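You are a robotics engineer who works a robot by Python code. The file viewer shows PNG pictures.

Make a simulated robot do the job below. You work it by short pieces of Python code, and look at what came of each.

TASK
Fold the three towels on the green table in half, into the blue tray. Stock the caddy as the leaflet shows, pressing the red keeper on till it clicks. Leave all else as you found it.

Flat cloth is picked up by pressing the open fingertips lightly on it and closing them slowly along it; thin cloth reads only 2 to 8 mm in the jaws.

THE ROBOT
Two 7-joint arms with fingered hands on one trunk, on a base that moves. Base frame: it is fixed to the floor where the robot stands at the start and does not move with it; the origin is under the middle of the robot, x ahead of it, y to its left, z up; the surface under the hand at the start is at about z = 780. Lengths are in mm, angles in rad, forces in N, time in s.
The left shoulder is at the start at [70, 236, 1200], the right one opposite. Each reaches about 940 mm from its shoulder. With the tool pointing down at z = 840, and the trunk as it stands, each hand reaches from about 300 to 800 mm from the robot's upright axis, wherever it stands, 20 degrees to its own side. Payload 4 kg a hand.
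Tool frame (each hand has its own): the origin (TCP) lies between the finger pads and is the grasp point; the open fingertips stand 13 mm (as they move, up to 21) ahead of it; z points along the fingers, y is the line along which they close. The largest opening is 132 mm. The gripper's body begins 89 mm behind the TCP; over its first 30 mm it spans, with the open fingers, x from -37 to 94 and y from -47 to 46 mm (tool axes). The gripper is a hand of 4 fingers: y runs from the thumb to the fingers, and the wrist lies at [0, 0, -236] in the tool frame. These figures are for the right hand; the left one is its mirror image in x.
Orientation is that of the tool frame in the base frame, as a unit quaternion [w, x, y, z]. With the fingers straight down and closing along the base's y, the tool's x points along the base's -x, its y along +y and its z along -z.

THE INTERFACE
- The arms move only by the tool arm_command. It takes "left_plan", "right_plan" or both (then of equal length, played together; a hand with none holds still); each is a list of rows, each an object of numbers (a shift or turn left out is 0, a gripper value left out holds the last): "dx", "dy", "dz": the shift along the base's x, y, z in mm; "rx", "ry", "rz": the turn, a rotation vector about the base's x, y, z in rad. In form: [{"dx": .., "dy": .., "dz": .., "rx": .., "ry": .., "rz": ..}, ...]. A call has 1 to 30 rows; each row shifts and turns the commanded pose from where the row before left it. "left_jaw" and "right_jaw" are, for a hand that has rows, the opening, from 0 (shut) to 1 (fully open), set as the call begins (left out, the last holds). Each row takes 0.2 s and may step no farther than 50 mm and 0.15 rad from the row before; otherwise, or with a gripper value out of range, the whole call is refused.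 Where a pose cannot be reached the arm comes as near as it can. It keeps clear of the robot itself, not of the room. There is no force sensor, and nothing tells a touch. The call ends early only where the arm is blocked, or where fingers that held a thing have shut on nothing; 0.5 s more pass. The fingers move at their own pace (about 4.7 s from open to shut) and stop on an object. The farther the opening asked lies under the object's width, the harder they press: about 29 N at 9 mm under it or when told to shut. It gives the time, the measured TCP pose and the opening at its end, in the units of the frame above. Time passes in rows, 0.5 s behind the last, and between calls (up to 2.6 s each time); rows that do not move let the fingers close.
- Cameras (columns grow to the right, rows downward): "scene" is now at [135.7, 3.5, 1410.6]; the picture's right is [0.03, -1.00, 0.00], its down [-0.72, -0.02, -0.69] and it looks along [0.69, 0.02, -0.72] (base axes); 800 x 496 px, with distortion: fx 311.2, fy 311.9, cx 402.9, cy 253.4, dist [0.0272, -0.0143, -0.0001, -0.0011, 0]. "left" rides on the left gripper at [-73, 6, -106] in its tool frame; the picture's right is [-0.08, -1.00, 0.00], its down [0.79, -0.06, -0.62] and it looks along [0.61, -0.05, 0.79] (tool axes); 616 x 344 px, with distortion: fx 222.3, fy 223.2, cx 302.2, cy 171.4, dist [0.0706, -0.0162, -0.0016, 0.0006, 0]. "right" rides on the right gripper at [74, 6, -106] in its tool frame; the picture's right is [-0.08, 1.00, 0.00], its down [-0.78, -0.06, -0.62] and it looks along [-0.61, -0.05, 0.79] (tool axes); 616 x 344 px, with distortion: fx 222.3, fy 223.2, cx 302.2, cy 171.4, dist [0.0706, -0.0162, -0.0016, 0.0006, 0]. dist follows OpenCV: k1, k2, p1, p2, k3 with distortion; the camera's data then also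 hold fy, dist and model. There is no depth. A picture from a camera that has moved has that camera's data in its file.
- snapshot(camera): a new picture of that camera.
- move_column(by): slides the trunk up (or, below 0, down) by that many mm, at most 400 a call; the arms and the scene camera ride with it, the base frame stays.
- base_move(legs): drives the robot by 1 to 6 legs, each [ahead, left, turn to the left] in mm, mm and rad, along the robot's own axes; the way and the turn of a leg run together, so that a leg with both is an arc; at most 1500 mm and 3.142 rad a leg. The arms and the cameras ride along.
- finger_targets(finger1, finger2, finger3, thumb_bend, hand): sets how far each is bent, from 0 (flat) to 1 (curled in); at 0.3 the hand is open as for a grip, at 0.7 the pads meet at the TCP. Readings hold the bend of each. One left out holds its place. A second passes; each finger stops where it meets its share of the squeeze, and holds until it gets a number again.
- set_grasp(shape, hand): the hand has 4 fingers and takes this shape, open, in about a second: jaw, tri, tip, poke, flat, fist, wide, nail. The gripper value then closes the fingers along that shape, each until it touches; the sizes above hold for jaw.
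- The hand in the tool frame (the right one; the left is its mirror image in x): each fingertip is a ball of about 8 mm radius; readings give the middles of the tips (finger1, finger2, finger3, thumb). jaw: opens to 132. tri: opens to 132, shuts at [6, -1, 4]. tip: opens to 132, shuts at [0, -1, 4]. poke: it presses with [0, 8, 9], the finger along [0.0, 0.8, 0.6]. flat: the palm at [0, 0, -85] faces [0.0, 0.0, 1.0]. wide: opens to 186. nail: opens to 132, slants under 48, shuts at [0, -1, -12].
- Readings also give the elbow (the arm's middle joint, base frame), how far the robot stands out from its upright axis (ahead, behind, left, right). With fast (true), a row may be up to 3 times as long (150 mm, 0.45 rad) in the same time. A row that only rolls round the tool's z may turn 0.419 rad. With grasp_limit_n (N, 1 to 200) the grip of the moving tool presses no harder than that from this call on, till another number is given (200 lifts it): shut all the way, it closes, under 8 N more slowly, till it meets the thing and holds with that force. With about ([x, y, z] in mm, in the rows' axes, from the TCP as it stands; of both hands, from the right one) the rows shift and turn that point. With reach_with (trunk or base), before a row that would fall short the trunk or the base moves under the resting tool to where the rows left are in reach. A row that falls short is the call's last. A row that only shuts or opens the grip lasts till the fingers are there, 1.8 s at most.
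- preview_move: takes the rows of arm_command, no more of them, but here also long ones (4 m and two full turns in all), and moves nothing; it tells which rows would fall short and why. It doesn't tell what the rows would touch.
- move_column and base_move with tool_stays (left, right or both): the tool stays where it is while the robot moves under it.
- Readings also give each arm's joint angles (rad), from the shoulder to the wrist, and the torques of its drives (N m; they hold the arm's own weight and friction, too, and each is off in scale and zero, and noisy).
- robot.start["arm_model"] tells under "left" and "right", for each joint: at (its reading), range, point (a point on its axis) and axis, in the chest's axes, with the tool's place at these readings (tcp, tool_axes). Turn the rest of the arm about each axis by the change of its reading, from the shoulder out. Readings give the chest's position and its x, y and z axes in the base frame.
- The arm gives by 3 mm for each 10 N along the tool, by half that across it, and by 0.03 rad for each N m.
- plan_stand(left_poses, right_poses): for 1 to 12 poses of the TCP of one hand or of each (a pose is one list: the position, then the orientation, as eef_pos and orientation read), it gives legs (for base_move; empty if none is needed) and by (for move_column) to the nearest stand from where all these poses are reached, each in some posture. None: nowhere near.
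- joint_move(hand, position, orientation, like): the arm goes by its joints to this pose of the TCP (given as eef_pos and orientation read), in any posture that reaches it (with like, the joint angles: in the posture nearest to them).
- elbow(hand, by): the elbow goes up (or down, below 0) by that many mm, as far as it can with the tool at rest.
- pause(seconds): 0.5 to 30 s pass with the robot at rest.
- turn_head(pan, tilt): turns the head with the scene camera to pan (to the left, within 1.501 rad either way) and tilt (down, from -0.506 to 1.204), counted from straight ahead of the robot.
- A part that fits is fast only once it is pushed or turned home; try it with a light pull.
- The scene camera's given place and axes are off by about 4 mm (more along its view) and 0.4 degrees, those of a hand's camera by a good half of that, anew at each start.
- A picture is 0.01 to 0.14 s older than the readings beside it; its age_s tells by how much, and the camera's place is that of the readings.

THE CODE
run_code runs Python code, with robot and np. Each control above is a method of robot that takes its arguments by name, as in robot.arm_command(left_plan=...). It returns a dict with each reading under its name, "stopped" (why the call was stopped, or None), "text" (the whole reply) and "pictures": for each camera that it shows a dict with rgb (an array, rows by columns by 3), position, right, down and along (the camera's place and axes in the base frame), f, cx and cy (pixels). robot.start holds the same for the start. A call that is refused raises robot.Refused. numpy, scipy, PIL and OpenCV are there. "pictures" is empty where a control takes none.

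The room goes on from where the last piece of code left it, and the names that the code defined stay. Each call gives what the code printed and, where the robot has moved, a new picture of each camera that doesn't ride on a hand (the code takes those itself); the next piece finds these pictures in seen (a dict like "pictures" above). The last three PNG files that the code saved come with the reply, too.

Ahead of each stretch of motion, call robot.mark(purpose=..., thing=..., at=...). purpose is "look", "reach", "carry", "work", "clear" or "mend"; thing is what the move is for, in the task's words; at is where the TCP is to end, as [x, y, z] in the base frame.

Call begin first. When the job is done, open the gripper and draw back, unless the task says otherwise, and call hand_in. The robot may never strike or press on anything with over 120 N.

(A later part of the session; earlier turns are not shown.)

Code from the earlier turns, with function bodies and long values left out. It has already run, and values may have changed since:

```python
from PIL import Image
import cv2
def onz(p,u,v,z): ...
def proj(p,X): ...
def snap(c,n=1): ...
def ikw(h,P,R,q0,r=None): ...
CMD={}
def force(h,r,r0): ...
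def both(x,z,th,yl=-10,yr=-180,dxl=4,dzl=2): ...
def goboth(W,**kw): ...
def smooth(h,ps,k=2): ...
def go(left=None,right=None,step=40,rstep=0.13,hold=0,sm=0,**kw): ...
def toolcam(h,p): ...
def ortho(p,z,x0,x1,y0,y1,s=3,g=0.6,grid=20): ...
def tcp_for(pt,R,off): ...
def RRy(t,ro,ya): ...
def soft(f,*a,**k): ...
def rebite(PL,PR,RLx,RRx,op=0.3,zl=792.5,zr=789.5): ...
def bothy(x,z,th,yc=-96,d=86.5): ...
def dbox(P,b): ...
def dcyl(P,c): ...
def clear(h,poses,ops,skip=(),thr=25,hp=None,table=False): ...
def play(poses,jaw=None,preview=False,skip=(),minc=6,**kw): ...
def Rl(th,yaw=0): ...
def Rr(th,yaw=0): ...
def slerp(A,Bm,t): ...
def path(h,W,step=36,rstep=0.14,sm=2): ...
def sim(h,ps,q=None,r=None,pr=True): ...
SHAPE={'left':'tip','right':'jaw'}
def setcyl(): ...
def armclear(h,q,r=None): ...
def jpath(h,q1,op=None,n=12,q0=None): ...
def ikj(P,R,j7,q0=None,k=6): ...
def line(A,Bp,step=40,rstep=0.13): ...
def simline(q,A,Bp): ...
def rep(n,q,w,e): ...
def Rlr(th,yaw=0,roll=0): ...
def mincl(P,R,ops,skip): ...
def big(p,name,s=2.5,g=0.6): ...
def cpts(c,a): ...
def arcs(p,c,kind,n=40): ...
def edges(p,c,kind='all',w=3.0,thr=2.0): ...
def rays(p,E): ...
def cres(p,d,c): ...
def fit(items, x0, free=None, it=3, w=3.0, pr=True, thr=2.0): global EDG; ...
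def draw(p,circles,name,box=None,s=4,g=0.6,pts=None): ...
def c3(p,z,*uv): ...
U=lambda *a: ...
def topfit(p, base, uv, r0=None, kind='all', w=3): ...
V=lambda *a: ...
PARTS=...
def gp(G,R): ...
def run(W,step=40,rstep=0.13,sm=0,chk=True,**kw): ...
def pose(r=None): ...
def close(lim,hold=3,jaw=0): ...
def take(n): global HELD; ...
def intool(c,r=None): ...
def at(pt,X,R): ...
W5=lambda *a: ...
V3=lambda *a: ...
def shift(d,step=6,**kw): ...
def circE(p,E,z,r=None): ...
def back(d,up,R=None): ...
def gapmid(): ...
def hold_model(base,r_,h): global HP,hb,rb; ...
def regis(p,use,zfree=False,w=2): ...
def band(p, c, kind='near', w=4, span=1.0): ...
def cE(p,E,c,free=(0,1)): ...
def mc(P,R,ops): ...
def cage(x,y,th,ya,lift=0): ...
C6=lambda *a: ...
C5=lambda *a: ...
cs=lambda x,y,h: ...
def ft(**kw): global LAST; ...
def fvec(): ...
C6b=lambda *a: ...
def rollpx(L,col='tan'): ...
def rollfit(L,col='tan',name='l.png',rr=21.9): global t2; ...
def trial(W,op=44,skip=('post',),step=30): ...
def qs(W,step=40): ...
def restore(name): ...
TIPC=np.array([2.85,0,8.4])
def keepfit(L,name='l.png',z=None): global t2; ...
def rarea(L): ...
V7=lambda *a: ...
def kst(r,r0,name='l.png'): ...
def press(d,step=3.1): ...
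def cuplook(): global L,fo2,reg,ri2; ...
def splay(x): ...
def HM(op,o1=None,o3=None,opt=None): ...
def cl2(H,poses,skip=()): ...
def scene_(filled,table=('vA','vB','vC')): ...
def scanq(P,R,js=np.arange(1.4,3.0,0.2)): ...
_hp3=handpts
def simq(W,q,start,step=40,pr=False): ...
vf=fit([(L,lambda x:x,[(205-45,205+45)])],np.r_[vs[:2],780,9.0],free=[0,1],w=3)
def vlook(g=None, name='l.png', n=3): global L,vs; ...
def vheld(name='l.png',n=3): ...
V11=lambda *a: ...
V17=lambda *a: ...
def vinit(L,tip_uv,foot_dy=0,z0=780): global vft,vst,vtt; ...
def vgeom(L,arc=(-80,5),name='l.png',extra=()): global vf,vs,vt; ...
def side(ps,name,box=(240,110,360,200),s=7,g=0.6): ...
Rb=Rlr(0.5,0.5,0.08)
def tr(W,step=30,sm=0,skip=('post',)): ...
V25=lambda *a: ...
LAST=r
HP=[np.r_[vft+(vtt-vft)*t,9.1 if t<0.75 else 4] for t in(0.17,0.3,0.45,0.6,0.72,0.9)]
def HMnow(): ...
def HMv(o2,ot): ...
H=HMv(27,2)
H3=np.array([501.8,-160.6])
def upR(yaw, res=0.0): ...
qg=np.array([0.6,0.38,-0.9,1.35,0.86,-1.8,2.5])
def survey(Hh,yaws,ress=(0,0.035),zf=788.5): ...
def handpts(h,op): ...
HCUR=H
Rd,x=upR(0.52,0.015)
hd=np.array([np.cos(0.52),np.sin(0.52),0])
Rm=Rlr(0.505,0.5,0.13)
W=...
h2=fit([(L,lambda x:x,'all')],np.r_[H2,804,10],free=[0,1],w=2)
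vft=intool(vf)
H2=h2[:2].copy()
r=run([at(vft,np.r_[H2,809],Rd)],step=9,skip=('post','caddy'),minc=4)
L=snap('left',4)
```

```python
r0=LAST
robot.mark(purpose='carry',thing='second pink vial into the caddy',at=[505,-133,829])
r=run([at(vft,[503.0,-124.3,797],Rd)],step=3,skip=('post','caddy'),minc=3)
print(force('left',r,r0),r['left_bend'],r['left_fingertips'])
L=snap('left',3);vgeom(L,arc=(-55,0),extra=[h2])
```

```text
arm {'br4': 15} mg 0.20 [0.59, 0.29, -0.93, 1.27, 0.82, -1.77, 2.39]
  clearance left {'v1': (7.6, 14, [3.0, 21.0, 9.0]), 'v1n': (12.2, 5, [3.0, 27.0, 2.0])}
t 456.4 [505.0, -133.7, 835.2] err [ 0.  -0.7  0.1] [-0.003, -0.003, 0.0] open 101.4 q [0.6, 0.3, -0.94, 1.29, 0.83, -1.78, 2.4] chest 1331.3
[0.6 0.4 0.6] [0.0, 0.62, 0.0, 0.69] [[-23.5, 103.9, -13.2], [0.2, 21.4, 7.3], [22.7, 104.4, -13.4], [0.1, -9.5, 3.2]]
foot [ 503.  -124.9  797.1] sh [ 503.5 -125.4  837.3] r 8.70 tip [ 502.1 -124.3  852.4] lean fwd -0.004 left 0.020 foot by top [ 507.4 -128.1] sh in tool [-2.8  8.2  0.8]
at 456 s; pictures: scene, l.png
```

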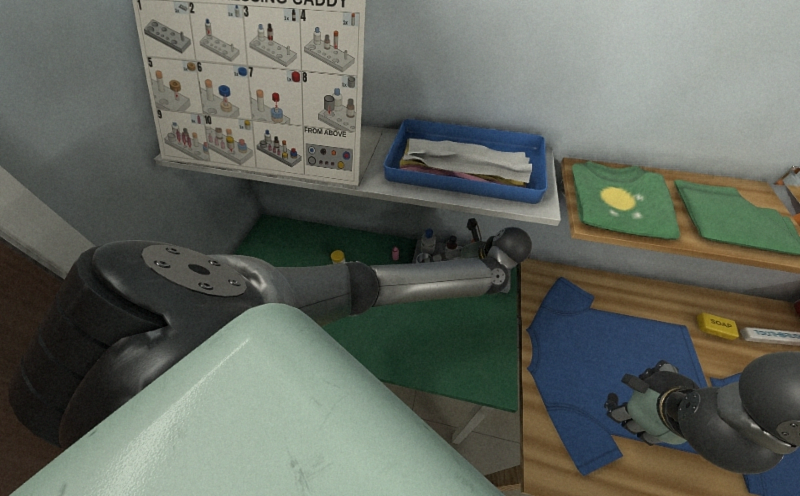

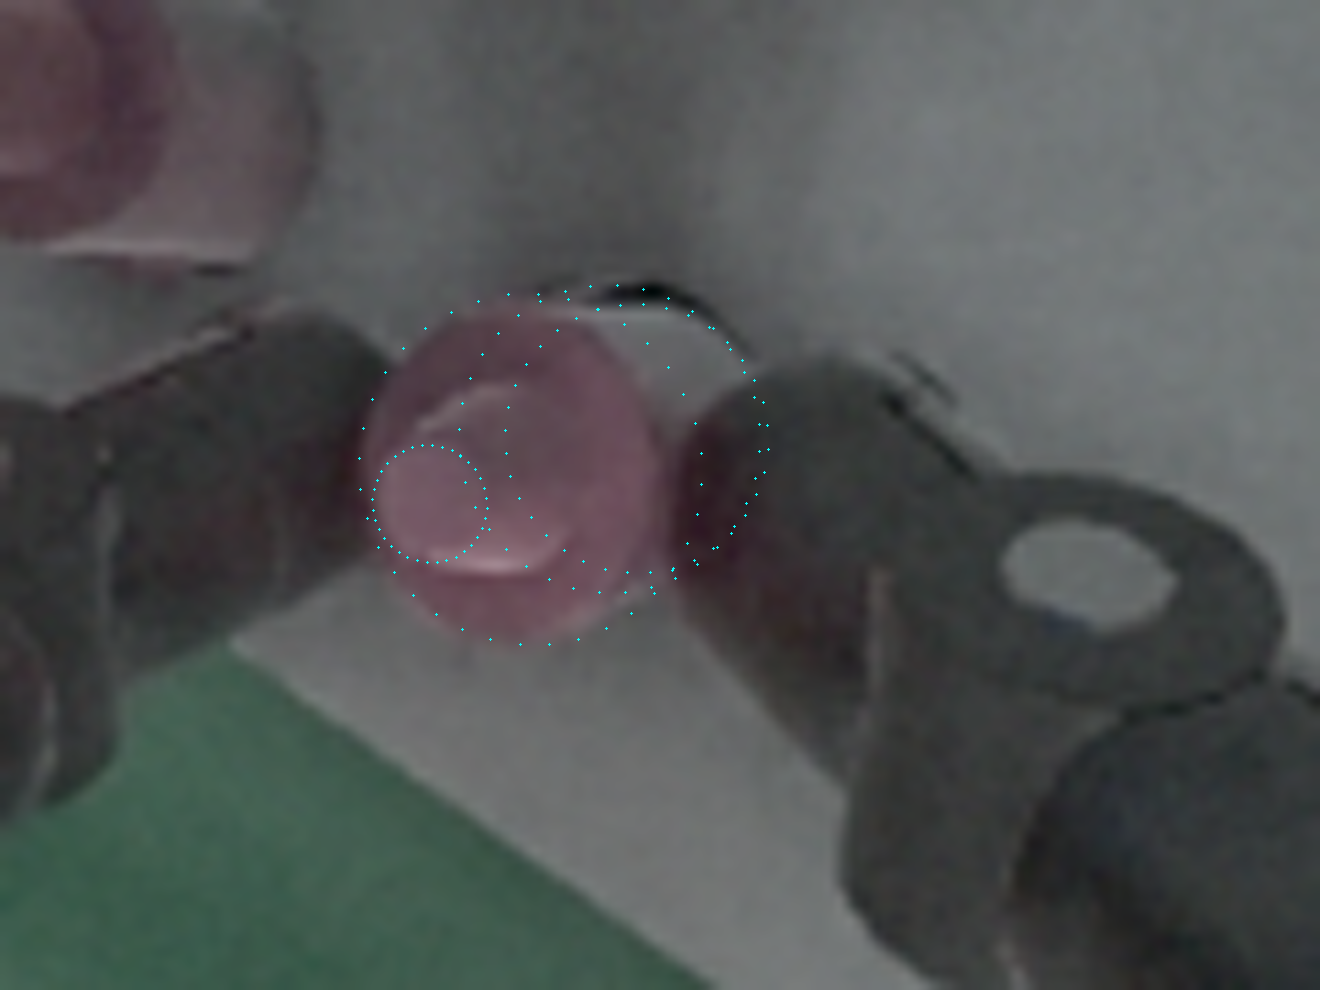

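```python
r=run([at(vft,[503.1,-124.3,790.3],Rd)],step=3,skip=('post','caddy'),minc=3)
print(force('left',r,r0),r['left_bend'])
L0=snap('left',3)
robot.mark(purpose='clear',thing='second pink vial',at=[470,-140,850])
r=ft(finger2=0.59,thumb_bend=0.605)
L=snap('left',3)
side([L0,L],'l.png')
```

```text
clearance left {'v1': (7.1, 8, [3.0, 27.0, 2.0]), 'v1n': (12.2, 8, [3.0, 27.0, 2.0])}
t 457.3 [505.3, -132.8, 827.9] err [ 0.2  0.2 -0.5] [-0.003, -0.003, 0.0] open 101.4 q [0.58, 0.29, -0.93, 1.27, 0.83, -1.76, 2.4] chest 1331.3
[ 1.3  0.1 -1. ] [0.0, 0.62, 0.0, 0.69]
t 458.6 open 108.8 [0.0, 0.59, 0.0, 0.64] [[-23.5, 103.9, -13.2], [-0.6, 26.0, 6.3], [22.7, 104.4, -13.4], [-0.1, -16.4, 2.7]] None
at 459 s; pictures: scene, l.png
```

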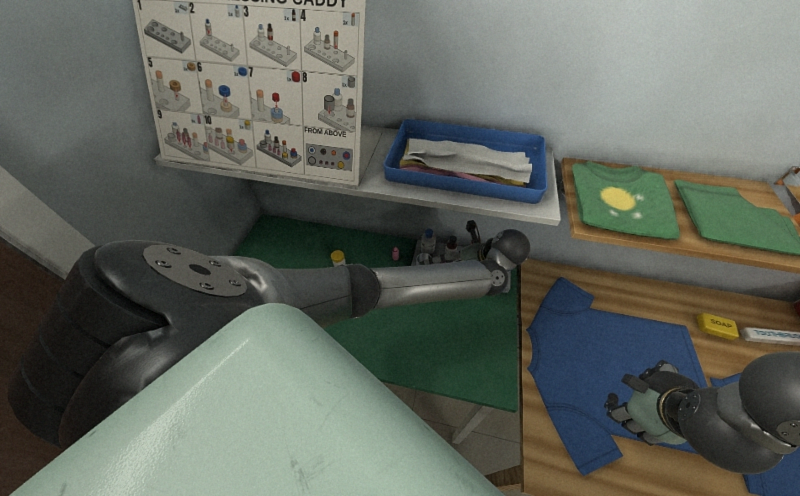

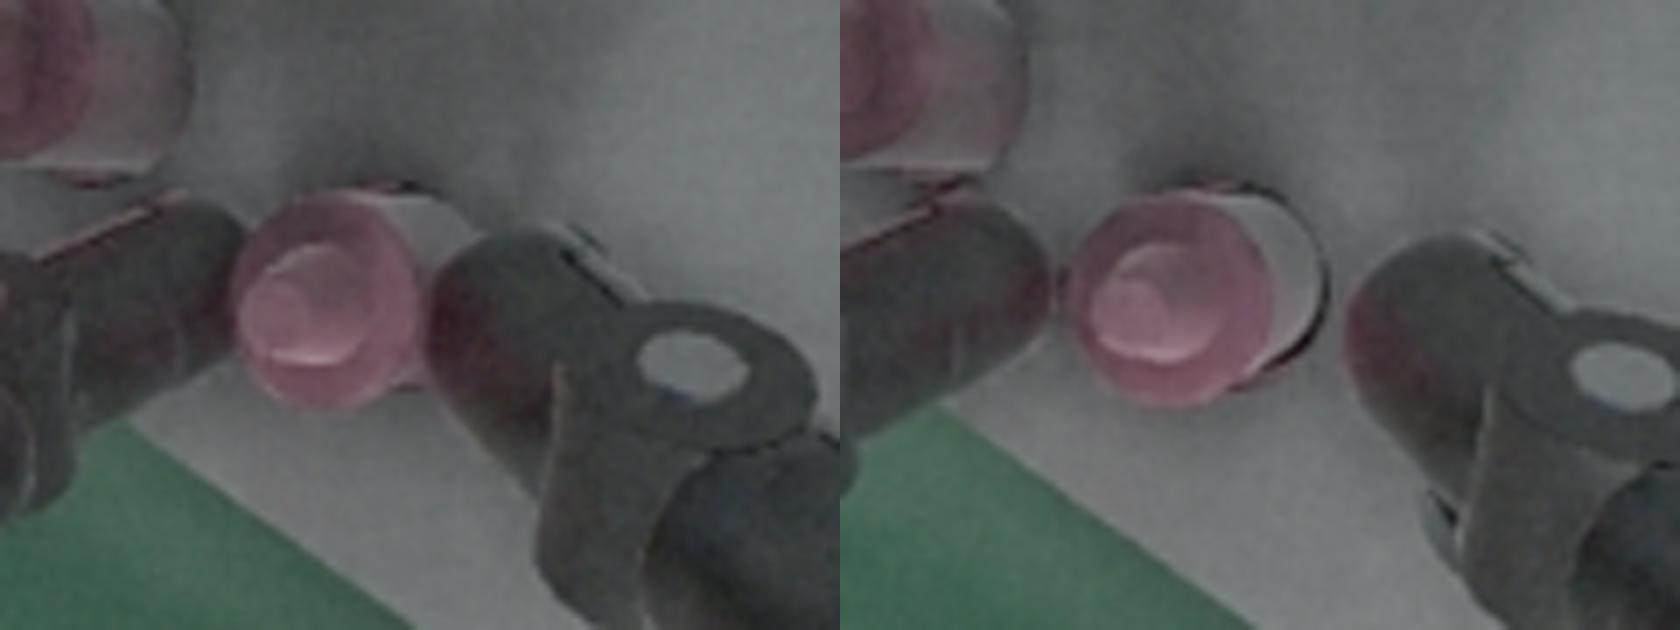

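```python
HP=[];PARTS['v2']=(503.0,-124.3,9.1,56,787);setcyl()
H3=np.array([502.0,-160.2]);vC=np.array([528.0,54.5])
Hg=HMv(25,2);Hop=HMv(36,26)
GP=TIPC+np.array([0,5.0,0])
for th in(0.55,0.62,0.7):
  for roll in(0.08,0.18):
    for yaw in(0.45,0.55,0.65):
        R_=Rlr(th,yaw,roll);ps=[at(GP,np.r_[H3,z+31],R_) for z in(790,800,810)]
        q,e=ikw('left',*ps[0],qg);q2,e2=ikw('left',*ps[2],q)
        c=clear('left',ps,[0],('post',),thr=14,hp=Hg);c2=clear('left',ps[:1],[0],('post',),thr=14,hp=Hop)
        a=armclear('left',q2)
        print(th,roll,yaw,{k:v[0] for k,v in c.items()},'open',{k:v[0] for k,v in c2.items()},{k:v for k,v in a.items() if v<25},q2.round(2).tolist(),round(e2,1))
```

```text
0.55 0.08 0.45 {'caddy': 5.3, 'v2': 5.2, 'v2n': 10.3} open {'caddy': 4.2, 'v2': 2.6, 'v2n': 7.7} {'shelf': 24} [0.59, 0.29, -0.96, 1.36, 0.81, -1.71, 2.44] 0.0
0.55 0.08 0.55 {'caddy': 5.3, 'v2': 7.2, 'v2n': 12.3} open {'caddy': 4.2, 'v2': 4.4, 'v2n': 9.5} {'shelf': 24, 'br4': 20} [0.63, 0.27, -0.98, 1.29, 0.83, -1.75, 2.51] 0.0
0.55 0.08 0.65 {'caddy': 5.3, 'v2': 8.5, 'v2n': 13.6} open {'caddy': 4.2, 'v2': 6.3, 'v2n': 11.4} {'shelf': 24, 'shelf2': 22, 'br4': 15} [0.66, 0.24, -1.0, 1.23, 0.84, -1.79, 2.57] 0.0
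0.55 0.18 0.45 {'caddy': 3.7, 'v2': 5.7, 'v2n': 10.7} open {'caddy': 1.4, 'v2': 2.7, 'v2n': 7.8} {'br4': 22} [0.64, 0.26, -1.0, 1.27, 0.76, -1.77, 2.44] 0.0
0.55 0.18 0.55 {'caddy': 3.7, 'v2': 7.4, 'v2n': 12.5} open {'caddy': 1.4, 'v2': 4.5, 'v2n': 9.6} {'shelf2': 19, 'br4': 16} [0.67, 0.23, -1.0, 1.2, 0.78, -1.81, 2.5] 0.0
0.55 0.18 0.65 {'caddy': 3.7, 'v2': 8.6, 'v2n': 13.7} open {'caddy': 1.4, 'v2': 6.3, 'v2n': 11.4} {'shelf2': 14, 'br4': 12} [0.7, 0.19, -1.0, 1.12, 0.79, -1.84, 2.55] 0.0
0.62 0.08 0.45 {'caddy': 5.3, 'v2': 5.5, 'v2n': 10.6} open {'caddy': 4.2, 'v2': 2.6, 'v2n': 7.7} {} [0.62, 0.32, -1.08, 1.36, 0.82, -1.71, 2.51] 0.0
0.62 0.08 0.55 {'caddy': 5.3, 'v2': 7.2, 'v2n': 12.3} open {'caddy': 4.2, 'v2': 4.3, 'v2n': 9.4} {} [0.66, 0.29, -1.09, 1.29, 0.84, -1.76, 2.57] 0.0
0.62 0.08 0.65 {'caddy': 5.3, 'v2': 8.5, 'v2n': 13.6} open {'caddy': 4.2, 'v2': 6.2, 'v2n': 11.3} {'shelf2': 24} [0.69, 0.25, -1.1, 1.22, 0.85, -1.8, 2.63] 0.0
0.62 0.18 0.45 {'caddy': 3.7, 'v2': 5.9, 'v2n': 11.0} open {'caddy': 1.4, 'v2': 2.7, 'v2n': 7.8} {} [0.67, 0.28, -1.1, 1.27, 0.77, -1.77, 2.5] 0.0
0.62 0.18 0.55 {'caddy': 3.7, 'v2': 7.3, 'v2n': 12.4} open {'caddy': 1.4, 'v2': 4.4, 'v2n': 9.5} {'shelf2': 23} [0.69, 0.25, -1.1, 1.2, 0.78, -1.81, 2.56] 0.0
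0.62 0.18 0.65 {'caddy': 3.7, 'v2': 8.6, 'v2n': 13.7} open {'caddy': 1.4, 'v2': 6.3, 'v2n': 11.4} {'shelf2': 18} [0.72, 0.2, -1.09, 1.12, 0.79, -1.84, 2.61] 0.0
0.7 0.08 0.45 {'caddy': 5.2, 'v2': 5.9, 'v2n': 11.0} open {'caddy': 4.1, 'v2': 2.5, 'v2n': 7.6} {} [0.67, 0.34, -1.21, 1.35, 0.84, -1.71, 2.59] 0.0
0.7 0.08 0.55 {'caddy': 5.2, 'v2': 7.2, 'v2n': 12.3} open {'caddy': 4.1, 'v2': 4.3, 'v2n': 9.4} {} [0.7, 0.3, -1.21, 1.28, 0.84, -1.76, 2.65] 0.0
0.7 0.08 0.65 {'caddy': 5.2, 'v2': 8.5, 'v2n': 13.6} open {'caddy': 4.1, 'v2': 6.2, 'v2n': 11.3} {} [0.72, 0.26, -1.21, 1.2, 0.85, -1.81, 2.7] 0.0
0.7 0.18 0.45 {'caddy': 3.7, 'v2': 6.2, 'v2n': 11.3} open {'caddy': 1.4, 'v2': 2.7, 'v2n': 7.8} {} [0.7, 0.3, -1.22, 1.28, 0.78, -1.77, 2.57] 0.0
0.7 0.18 0.55 {'caddy': 3.7, 'v2': 7.3, 'v2n': 12.4} open {'caddy': 1.4, 'v2': 4.4, 'v2n': 9.5} {} [0.72, 0.26, -1.21, 1.19, 0.78, -1.81, 2.62] 0.0
0.7 0.18 0.65 {'caddy': 3.7, 'v2': 8.6, 'v2n': 13.7} open {'caddy': 1.4, 'v2': 6.3, 'v2n': 11.4} {} [0.75, 0.21, -1.19, 1.11, 0.79, -1.84, 2.67] 0.0
at 459 s; pictures: none, as the robot has not moved
```

```python
HCUR=HMv(36,33)
GP=TIPC+np.array([0,3.0,0])
P,R=pose();hd=np.array([np.cos(0.52),np.sin(0.52),0]);lf=np.array([-hd[1],hd[0],0])
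for yaw in(0.3,0.4,0.5):
    Rc_=Rlr(0.6,yaw,0.08);hc=np.array([np.cos(yaw),np.sin(yaw),0])
    W=[(P-hd*12+lf*1.5+[0,0,7],Rd),(P-hd*28+lf*2+[0,0,17],Rd),(np.array([455,-115,851]),Rlr(0.55,0.45,0.12)),(np.array([455,-30,851]),Rlr(0.58,yaw,0.08)),at(GP,np.r_[vC,835]-hc*60,Rc_),at(GP,np.r_[vC,822]-hc*27,Rc_),at(GP,np.r_[vC,811],Rc_)]
    tr(W)
```

```text
{} {'caddy': (2.9, 0), 'v1': (8.0, 0), 'v1n': (13.1, 0), 'v2': (2.2, 0), 'v2n': (7.3, 0), 'cup': (7.5, 57), 'vC': (5.1, 58), 'vCn': (10.2, 58)} mg 0.14 [0.04, 0.37, -0.24, 1.68, 0.77, -1.31, 1.84] 13
{} {'caddy': (2.9, 0), 'v1': (8.0, 0), 'v1n': (13.1, 0), 'v2': (2.2, 0), 'v2n': (7.3, 0), 'cup': (6.7, 38), 'vC': (5.1, 57), 'vCn': (10.2, 57)} mg 0.14 [0.1, 0.43, -0.36, 1.63, 0.88, -1.37, 1.92] 12
{} {'caddy': (2.9, 0), 'v1': (8.0, 0), 'v1n': (13.1, 0), 'v2': (2.2, 0), 'v2n': (7.3, 0), 'cup': (3.0, 38), 'vC': (5.1, 57), 'vCn': (10.2, 57), 'saline': (16.2, 57)} mg 0.14 [0.18, 0.48, -0.48, 1.58, 0.97, -1.45, 2.02] 12
at 459 s; pictures: none, as the robot has not moved
```

```python
yaw=0.35;Rc_=Rlr(0.6,yaw,0.08);hc=np.array([np.cos(yaw),np.sin(yaw),0]);lc=np.array([-hc[1],hc[0],0])
W=[(P-hd*12+lf*1.5+[0,0,7],Rd),(P-hd*28+lf*2+[0,0,17],Rd),(np.array([457,-118,852]),Rlr(0.55,0.45,0.12)),(np.array([450,-25,852]),Rlr(0.58,yaw,0.08)),at(GP,np.r_[vC,838]-hc*62+lc*7,Rc_),at(GP,np.r_[vC,824]-hc*26,Rc_)]
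tr(W)
r=run(W[:3],step=30,skip=('post','caddy'),minc=1.5)
LA=snap('left',3);big(LA,'l0.png',2.5)
robot.mark(purpose='reach',thing='third pink vial',at=W[-1][0].round().tolist())
r=run(W[3:],step=40,sm=0,skip=('post',),minc=5)
L=snap('left',3);big(L,'l.png',2.5)
```

```text
{} {'caddy': (2.9, 0), 'v1': (8.0, 0), 'v1n': (13.1, 0), 'v2': (2.2, 0), 'v2n': (7.3, 0), 'cup': (10.7, 54), 'vC': (16.9, 54)} mg 0.14 [0.07, 0.5, -0.46, 1.74, 0.96, -1.43, 1.92] 13
  clearance left {'v1': (8.0, 0, [3.0, 26.0, 9.0]), 'v1n': (13.1, 0, [3.0, 26.0, 9.0]), 'v2': (2.2, 0, [3.0, 26.0, 9.0]), 'v2n': (7.3, 0, [3.0, 26.0, 9.0])}
t 459.9 [456.8, -117.5, 852.4] err [-0.2  0.5  0.4] [-0.002, -0.001, -0.006] open 117.4 q [0.57, 0.48, -1.14, 1.61, 0.9, -1.86, 2.5] chest 1331.4
  clearance left {'cup': (10.7, 17, [3.0, -38.0, -22.0]), 'caddy': (14.9, 17, [3.0, -26.0, 8.0])}
t 462.1 [503.2, 39.9, 832.1] err [ 0.6 -1.4 -0.2] [-0.004, -0.001, -0.0] open 117.8 q [0.07, 0.52, -0.47, 1.75, 0.96, -1.44, 1.93] chest 1331.3
at 462 s; pictures: scene, l0.png, l.png
```

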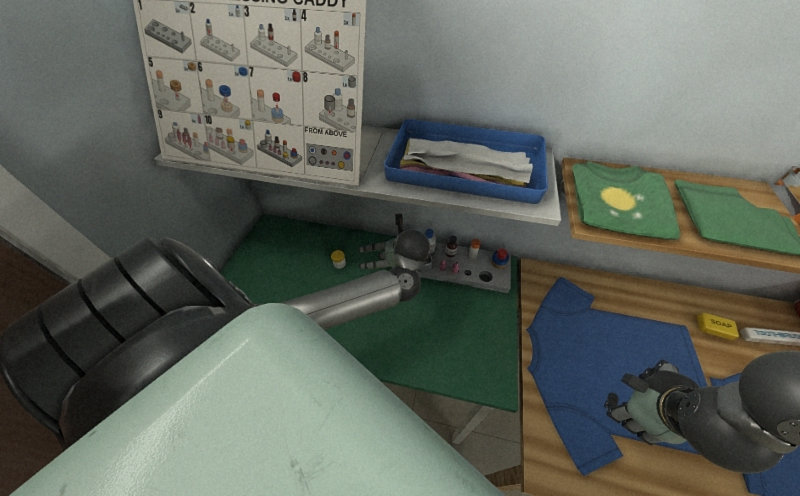

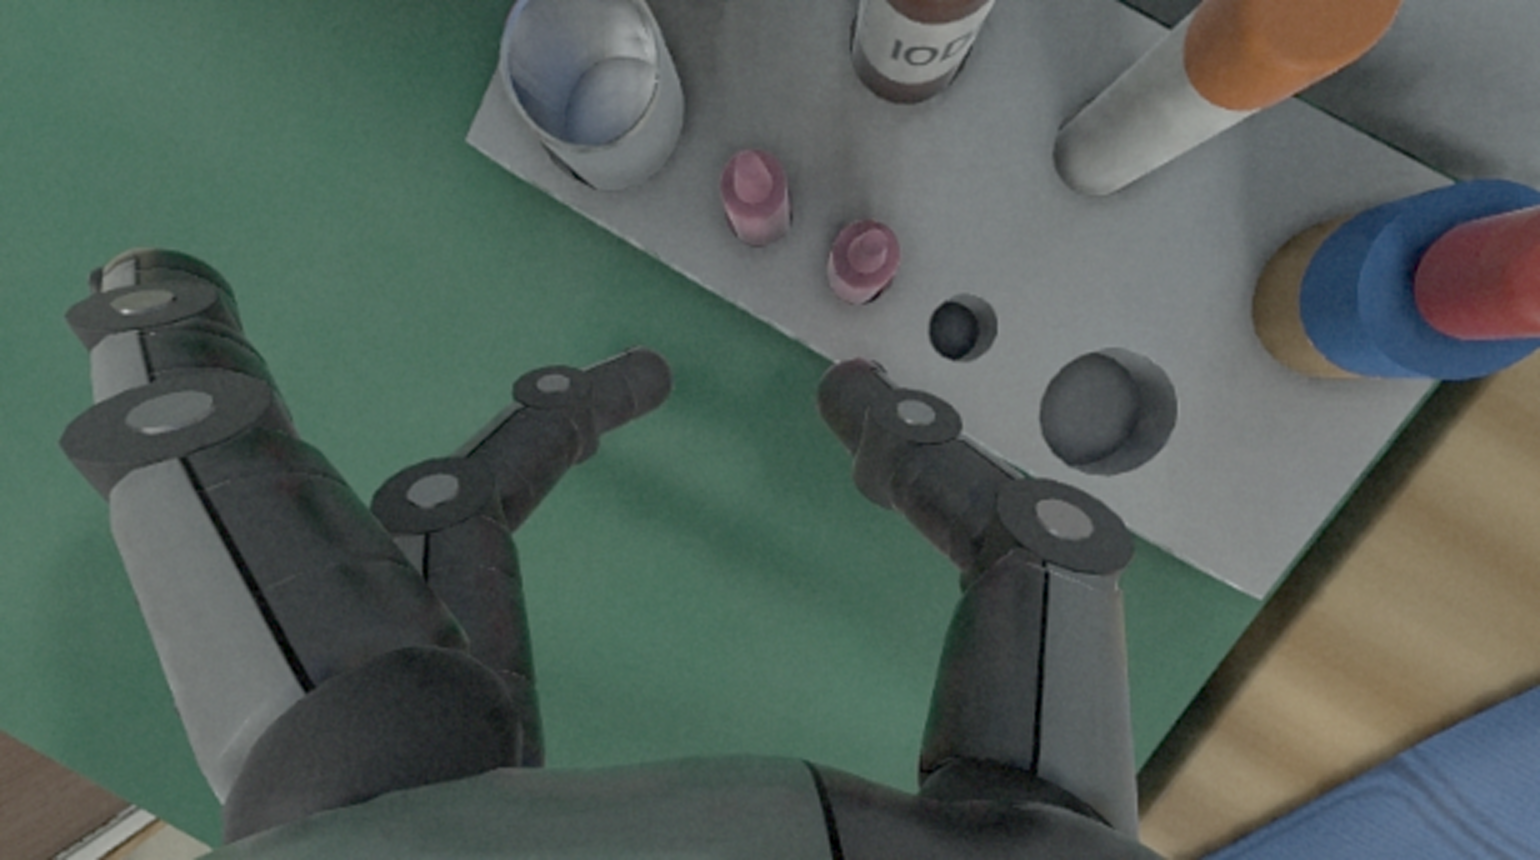

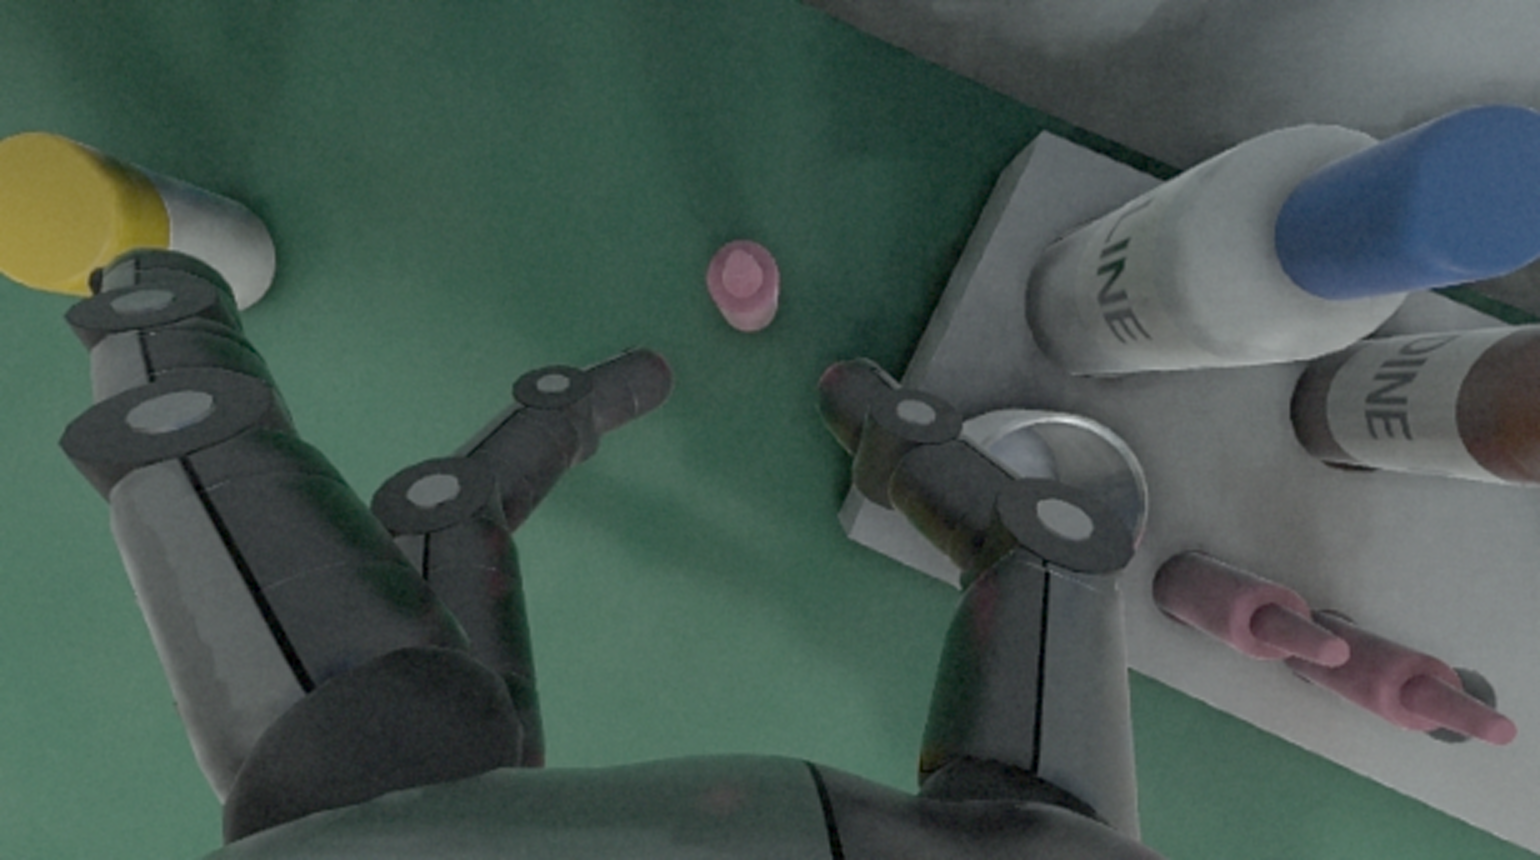

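```python
hs=[]
for uv,rr in[((963,327),10),((1108,411),19)]:
    g=np.r_[onz(LA,*V25(uv)[0],804)[:2],804,rr]
    hs.append(fit([(LA,lambda x:x,'all')],g,free=[0,1,3],w=1.5))
yd=np.degrees(yaw)
g=np.r_[onz(L,*V25((743,279))[0],819.5)[:2],819.5,9.1]
vs=fit([(L,lambda x:x,[(yd-110,yd+110)])],g,free=[0,1],w=2)
g=np.r_[vs[:2],780,9.1]
vf=fit([(L,lambda x:x,[(yd+120,yd+240)])],g,free=[0,1],w=2)
draw(L,[vs,vf],'l0.png',box=(240,80,360,170),s=11)
vC=(vs[:2]+vf[:2])/2;PARTS['vC']=(vC[0],vC[1],9.1,56);setcyl()
GP=TIPC+np.array([0,3.0,0])
W=[at(GP,np.r_[vC,815]-hc*10,Rc_),at(GP,np.r_[vC+hc[:2]*0.5,811.3],Rc_)]
tr(W,step=10)
if np.linalg.norm(vs[:2]-vf[:2])<1.5:
    r=run(W,step=10,skip=('post',),minc=2)
    L=snap('left',3);P,R=pose()
    vs=fit([(L,lambda x:x,[(yd-110,yd+110)])],vs,free=[0,1],w=2.5)
    vf=fit([(L,lambda x:x,[(yd+130,yd+230)])],vf,free=[0,1],w=2)
    print('axis at tip height, in tool',(intool(np.r_[vs[:2],(P+R@TIPC)[2]])-TIPC).round(1),(P+R@TIPC).round(1))
    draw(L,[vs,vf],'l.png',box=(240,110,360,200),s=11)
```

```text
[502.0, -160.5, 804.0, 9.9] n 40 med 0.07
[500.4, -209.7, 804.0, 18.8] n 40 med 0.05
[528.7, 54.7, 819.5, 9.1] n 24 med 0.09
[528.9, 55.1, 780.0, 9.1] n 13 med 0.06
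{} {'caddy': (14.1, 3), 'vC': (5.6, 6), 'vCn': (10.7, 6), 'cup': (8.0, 4)} mg 0.55 [0.07, 0.4, -0.3, 1.65, 0.83, -1.34, 1.88] 4
  clearance left {'caddy': (14.1, 5, [3.0, -28.0, 1.0]), 'cup': (7.9, 6, [3.0, -44.0, -32.0]), 'vC': (5.6, 11, [3.0, 26.0, 9.0]), 'vCn': (10.7, 11, [3.0, 26.0, 9.0])}
t 464.0 [528.4, 50.6, 819.2] err [ 0.1 -0.2 -0.4] [-0.0, 0.0, 0.001] open 117.8 q [0.06, 0.42, -0.31, 1.67, 0.81, -1.35, 1.92] chest 1331.0
[529.0, 55.3, 819.5, 9.1] n 24 med 0.10
[526.3, 56.2, 780.0, 9.1] n 10 med 0.22
axis at tip height, in tool [0.3 3.5 0.1] [530.4  52.1 810.7]
at 464 s; pictures: scene, l0.png, l.png
```

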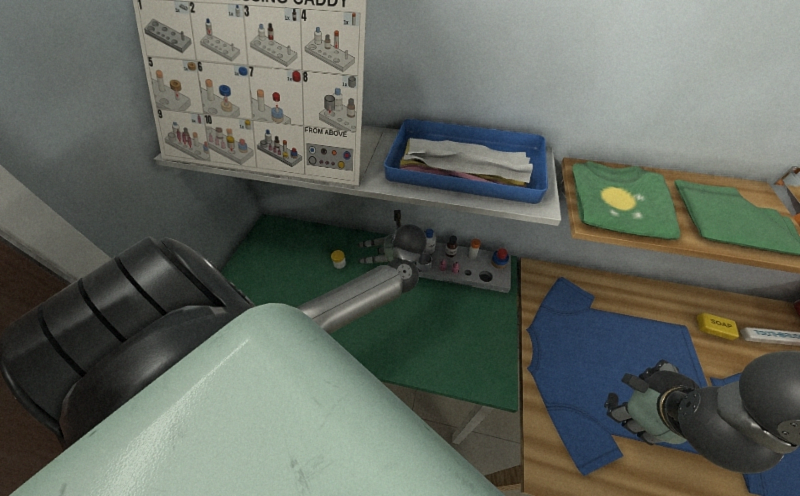

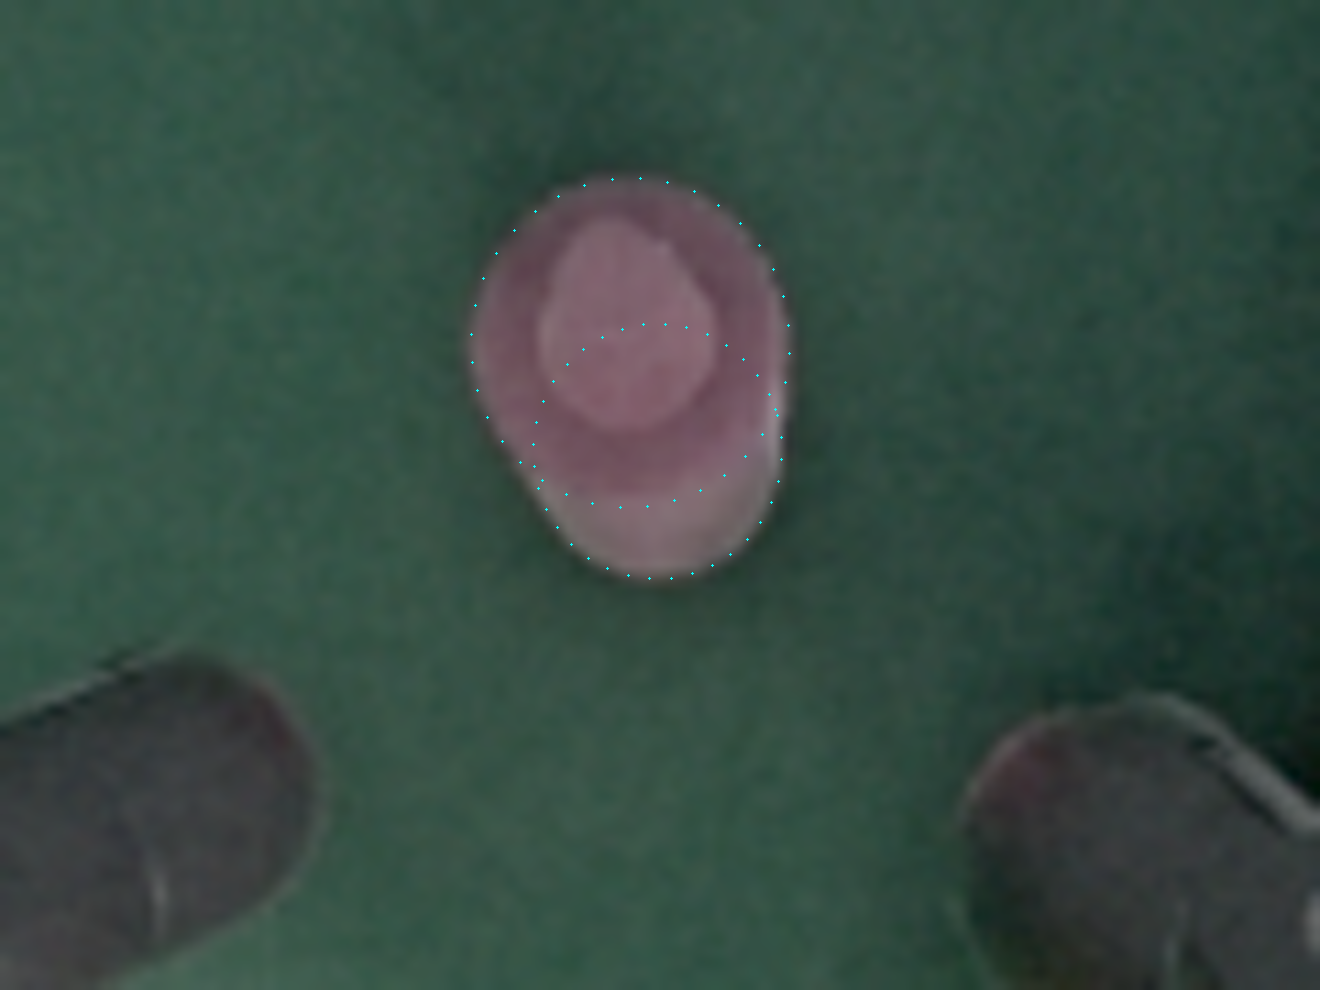

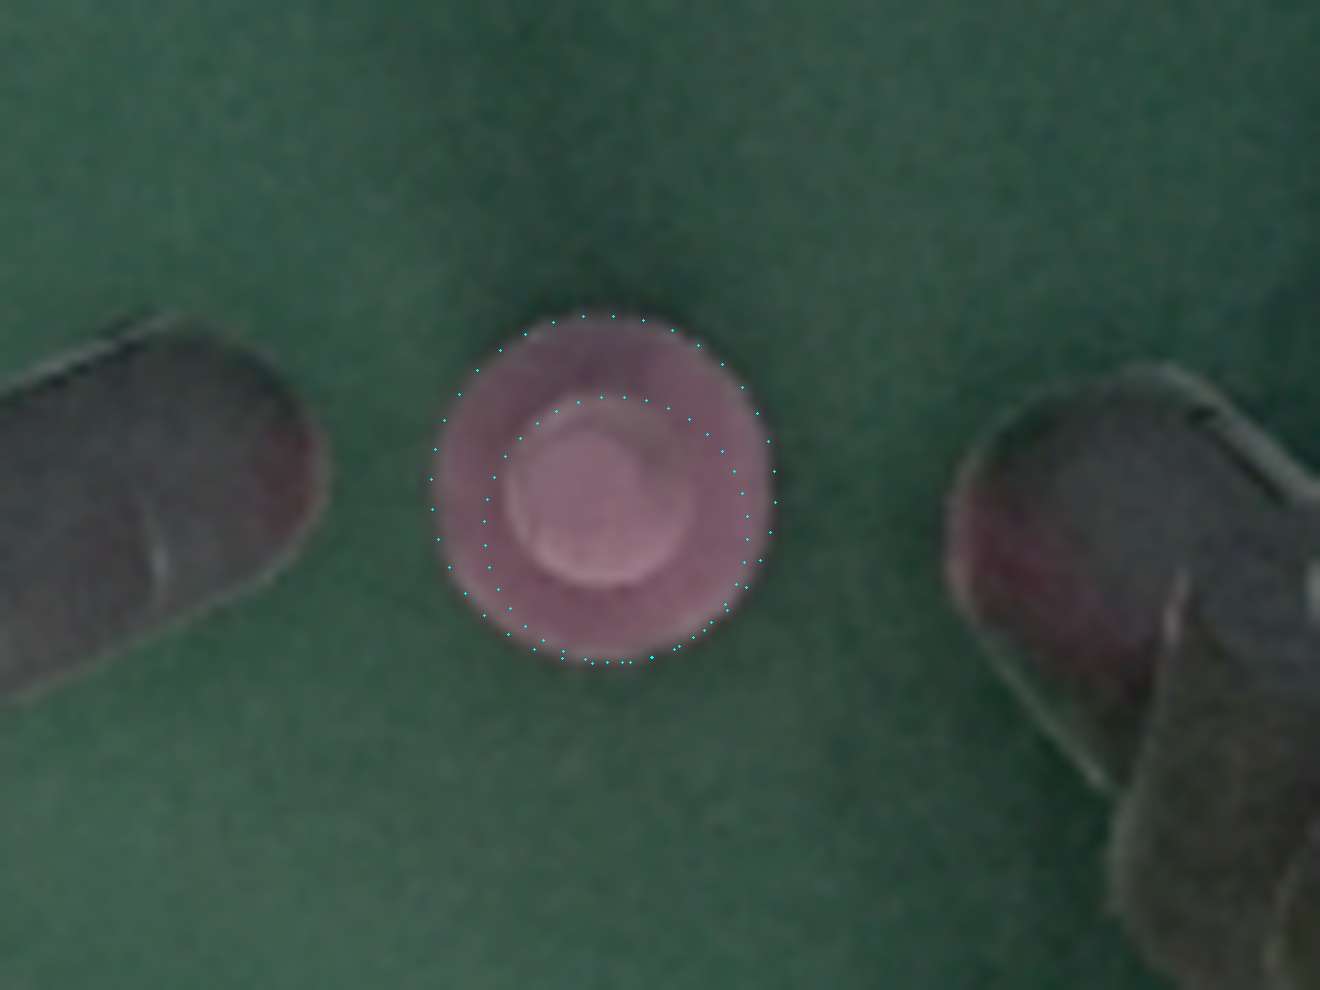

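```python
Lb=L
r=ft(finger2=0.71,thumb_bend=0.72)
r=robot.pause(seconds=1.0);LAST=r;print(r['left_bend'],r['left_fingertips'])
L=snap('left',3);side([Lb,L],'l.png')
```

```text
t 465.3 open 108.8 [0.0, 0.61, 0.0, 0.66] [[-23.5, 103.9, -13.2], [-0.1, 22.3, 7.1], [22.7, 104.4, -13.4], [0.4, -17.1, 4.1]] None
[0.0, 0.62, 0.0, 0.69] [[-23.5, 103.9, -13.2], [0.3, 20.5, 7.7], [22.7, 104.4, -13.4], [-0.3, -12.3, 4.3]]
at 466 s; pictures: scene, l.png
```

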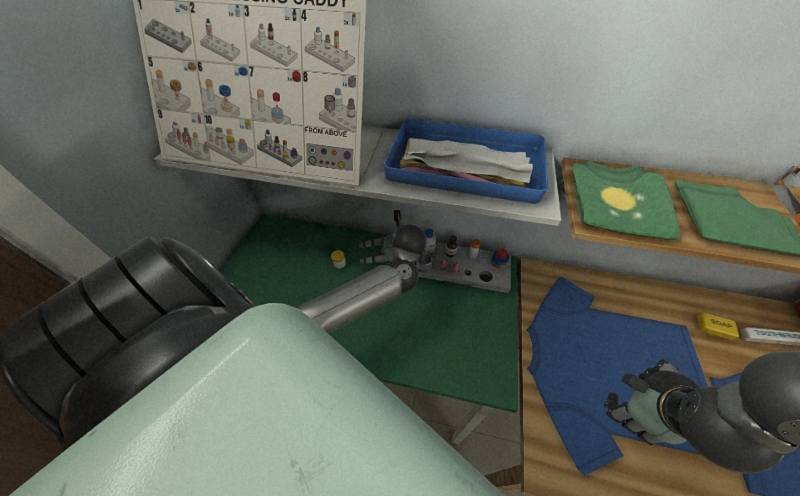

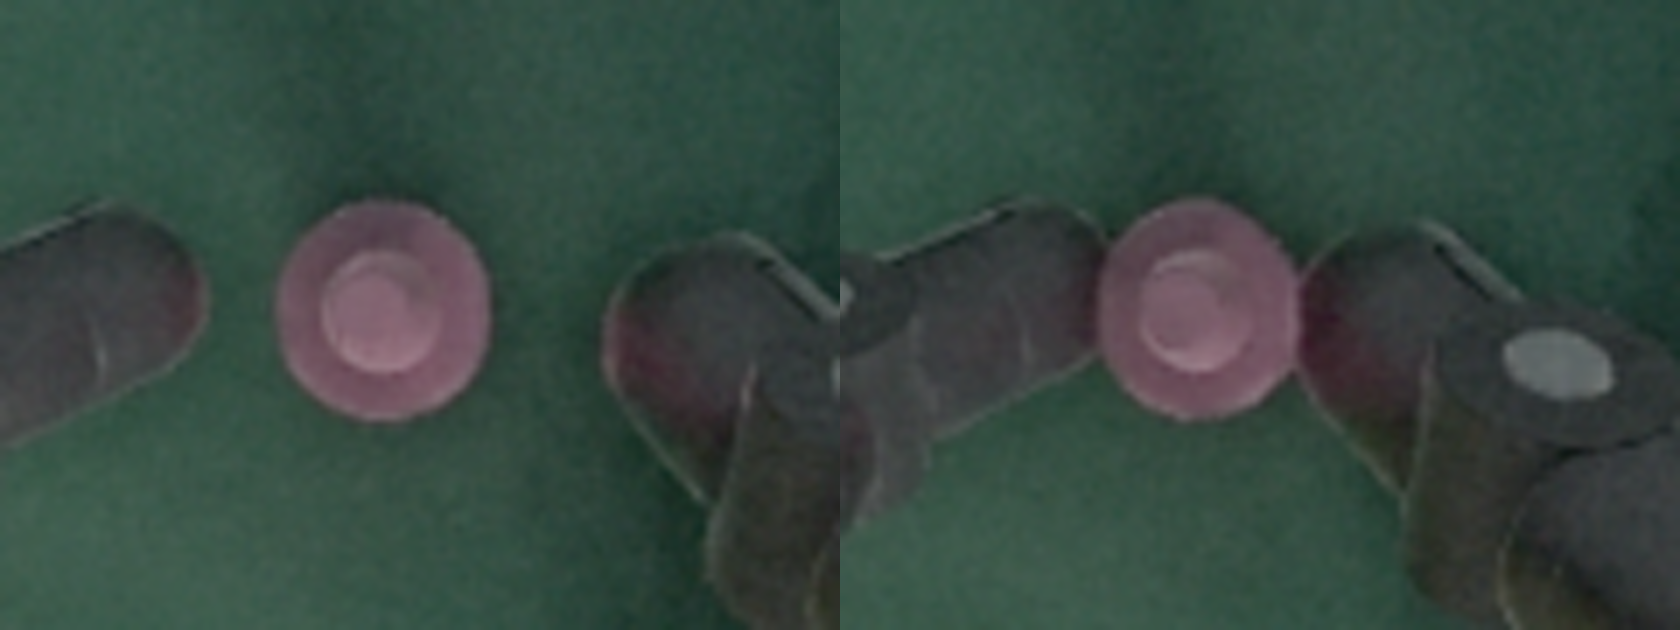

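```python
take('vC')
robot.mark(purpose='carry',thing='third pink vial to the caddy',at=[504,-166,850])
Lg=L;P0=CMD['left'][0]
r=run([(P0+np.array([0,0,1.5]),None),(P0+np.array([-5,-1.5,12.]),None)],step=4.5,skip=('post',),minc=2)
print(r['left_bend'],r['left_fingertips'])
L=snap('left',4)
draw(L,[],'l.png',box=(240,110,360,200),s=11)
```

```text
clearance left {'cup': (9.5, 0, [3.0, -44.0, -32.0])}
t 467.3 [523.9, 49.2, 831.5] err [ 0.6 -0.1 -0.1] [-0.002, -0.0, 0.0] open 104.1 q [0.07, 0.46, -0.35, 1.71, 0.85, -1.4, 1.92] chest 1331.0
[0.0, 0.62, 0.0, 0.69] [[-23.5, 103.9, -13.2], [0.3, 20.5, 7.7], [22.7, 104.4, -13.4], [-0.3, -12.3, 4.3]]
at 467 s; pictures: scene, l.png
```

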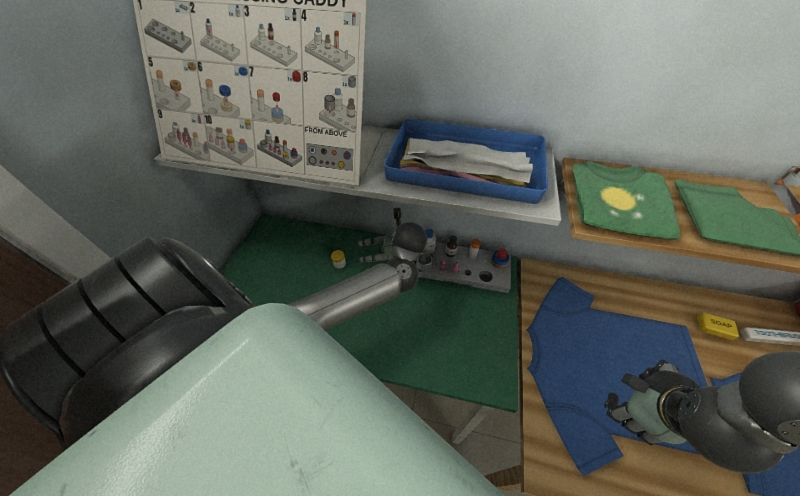

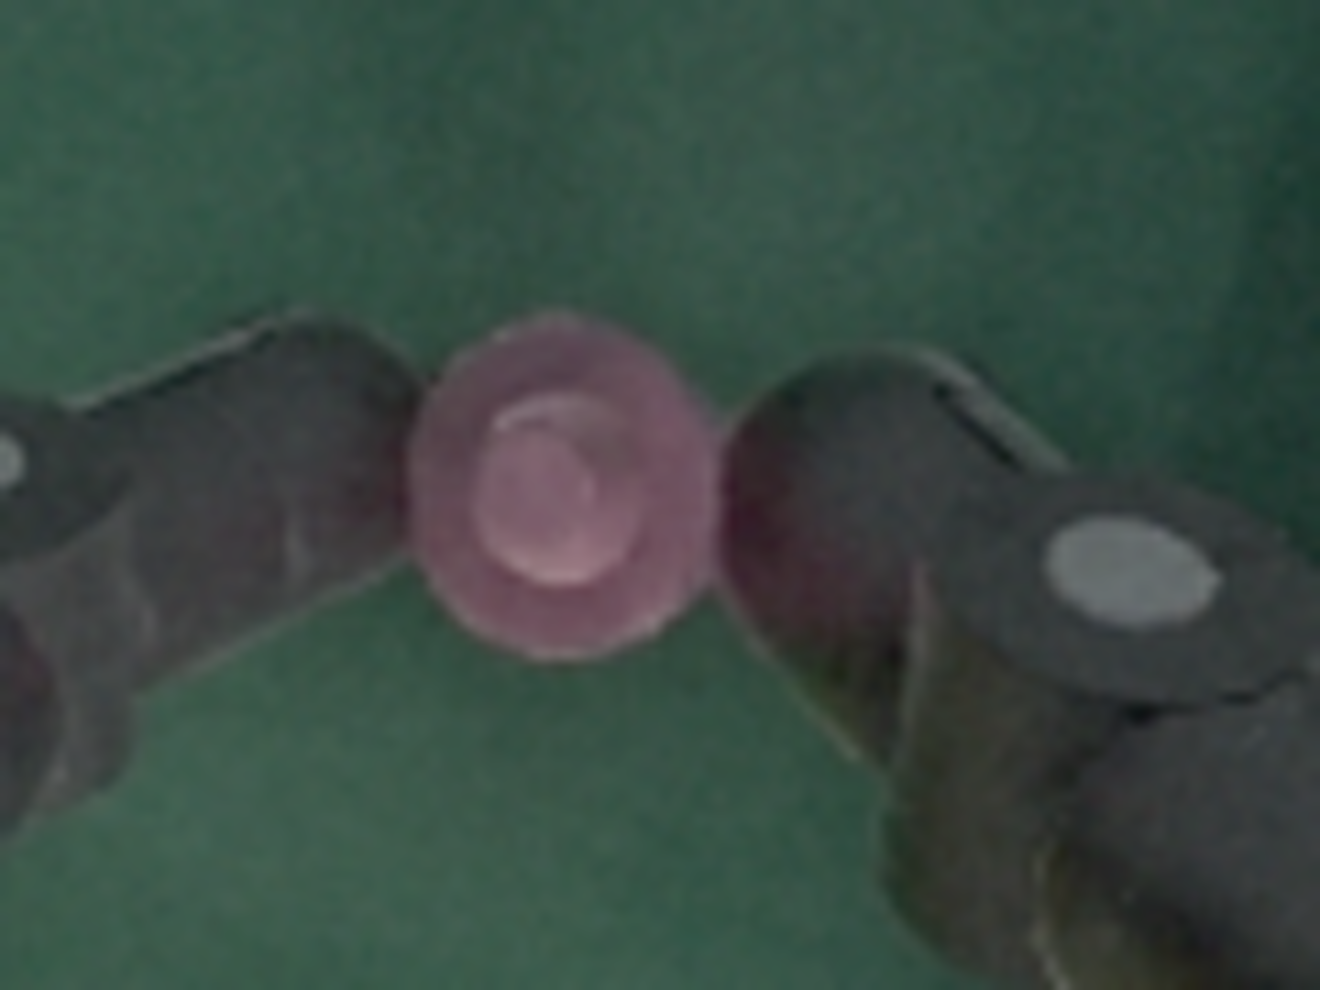

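```python
P,R=pose()
Pb=np.array([528.4,50.6,819.2])
f0=P+R@(Rc_.T@(np.array([529.0,55.2,780])-Pb));print('foot if unmoved',f0,(proj(L,f0)-[240,110]+.5)*11-.5)
z0=f0[2]
vt=fit([(L,lambda x:x,'all')],np.r_[onz(L,*V11((535,485))[0],z0+55)[:2],z0+55,2.7],free=[0,1],w=1.2,thr=1)
vn=fit([(L,lambda x:x,'all')],np.r_[onz(L,*V11((557,488))[0],z0+40.5)[:2],z0+40.5,4.9],free=[0,1,3],w=1.2,thr=1)
# same circles before closing
zb=780
vtb=fit([(Lb,lambda x:x,'all')],np.r_[onz(Lb,*V11((582,488))[0],zb+55)[:2],zb+55,2.7],free=[0,1],w=1.2,thr=1)
vnb=fit([(Lb,lambda x:x,'all')],np.r_[onz(Lb,*V11((598,490))[0],zb+40.5)[:2],zb+40.5,4.9],free=[0,1,3],w=1.2,thr=1)
print(intool(vt),intool(vn),Rc_.T@(vtb[:3]-Pb),Rc_.T@(vnb[:3]-Pb))
im=L['rgb'][125:185,265:325].astype(float)
im=np.clip((im-20)*2.6,0,255).astype(np.uint8)
Image.fromarray(cv2.resize(im,None,fx=18,fy=18,interpolation=cv2.INTER_CUBIC)).save('l0.png')
draw(L,[vt,vn,np.r_[f0,9.1],np.r_[f0+lc*2.1,9.1]],'l.png',box=(240,110,360,200),s=11)
```

```text
foot if unmoved [524.5  53.7 792.3] [646.7 495.8]
[522.8, 55.9, 847.3, 2.7] n 38 med 0.17
[523.4, 56.0, 832.8, 4.8] n 39 med 0.15
[528.7, 55.7, 835.0, 2.7] n 37 med 0.43
[529.0, 55.3, 820.5, 5.0] n 40 med 0.03
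[ -9.6   7.9 -11.9] [-2.   6.6  0.4] [-10.4   5.9 -11.5] [-2.3  4.3  0.4]
at 467 s; pictures: l0.png, l.png
```

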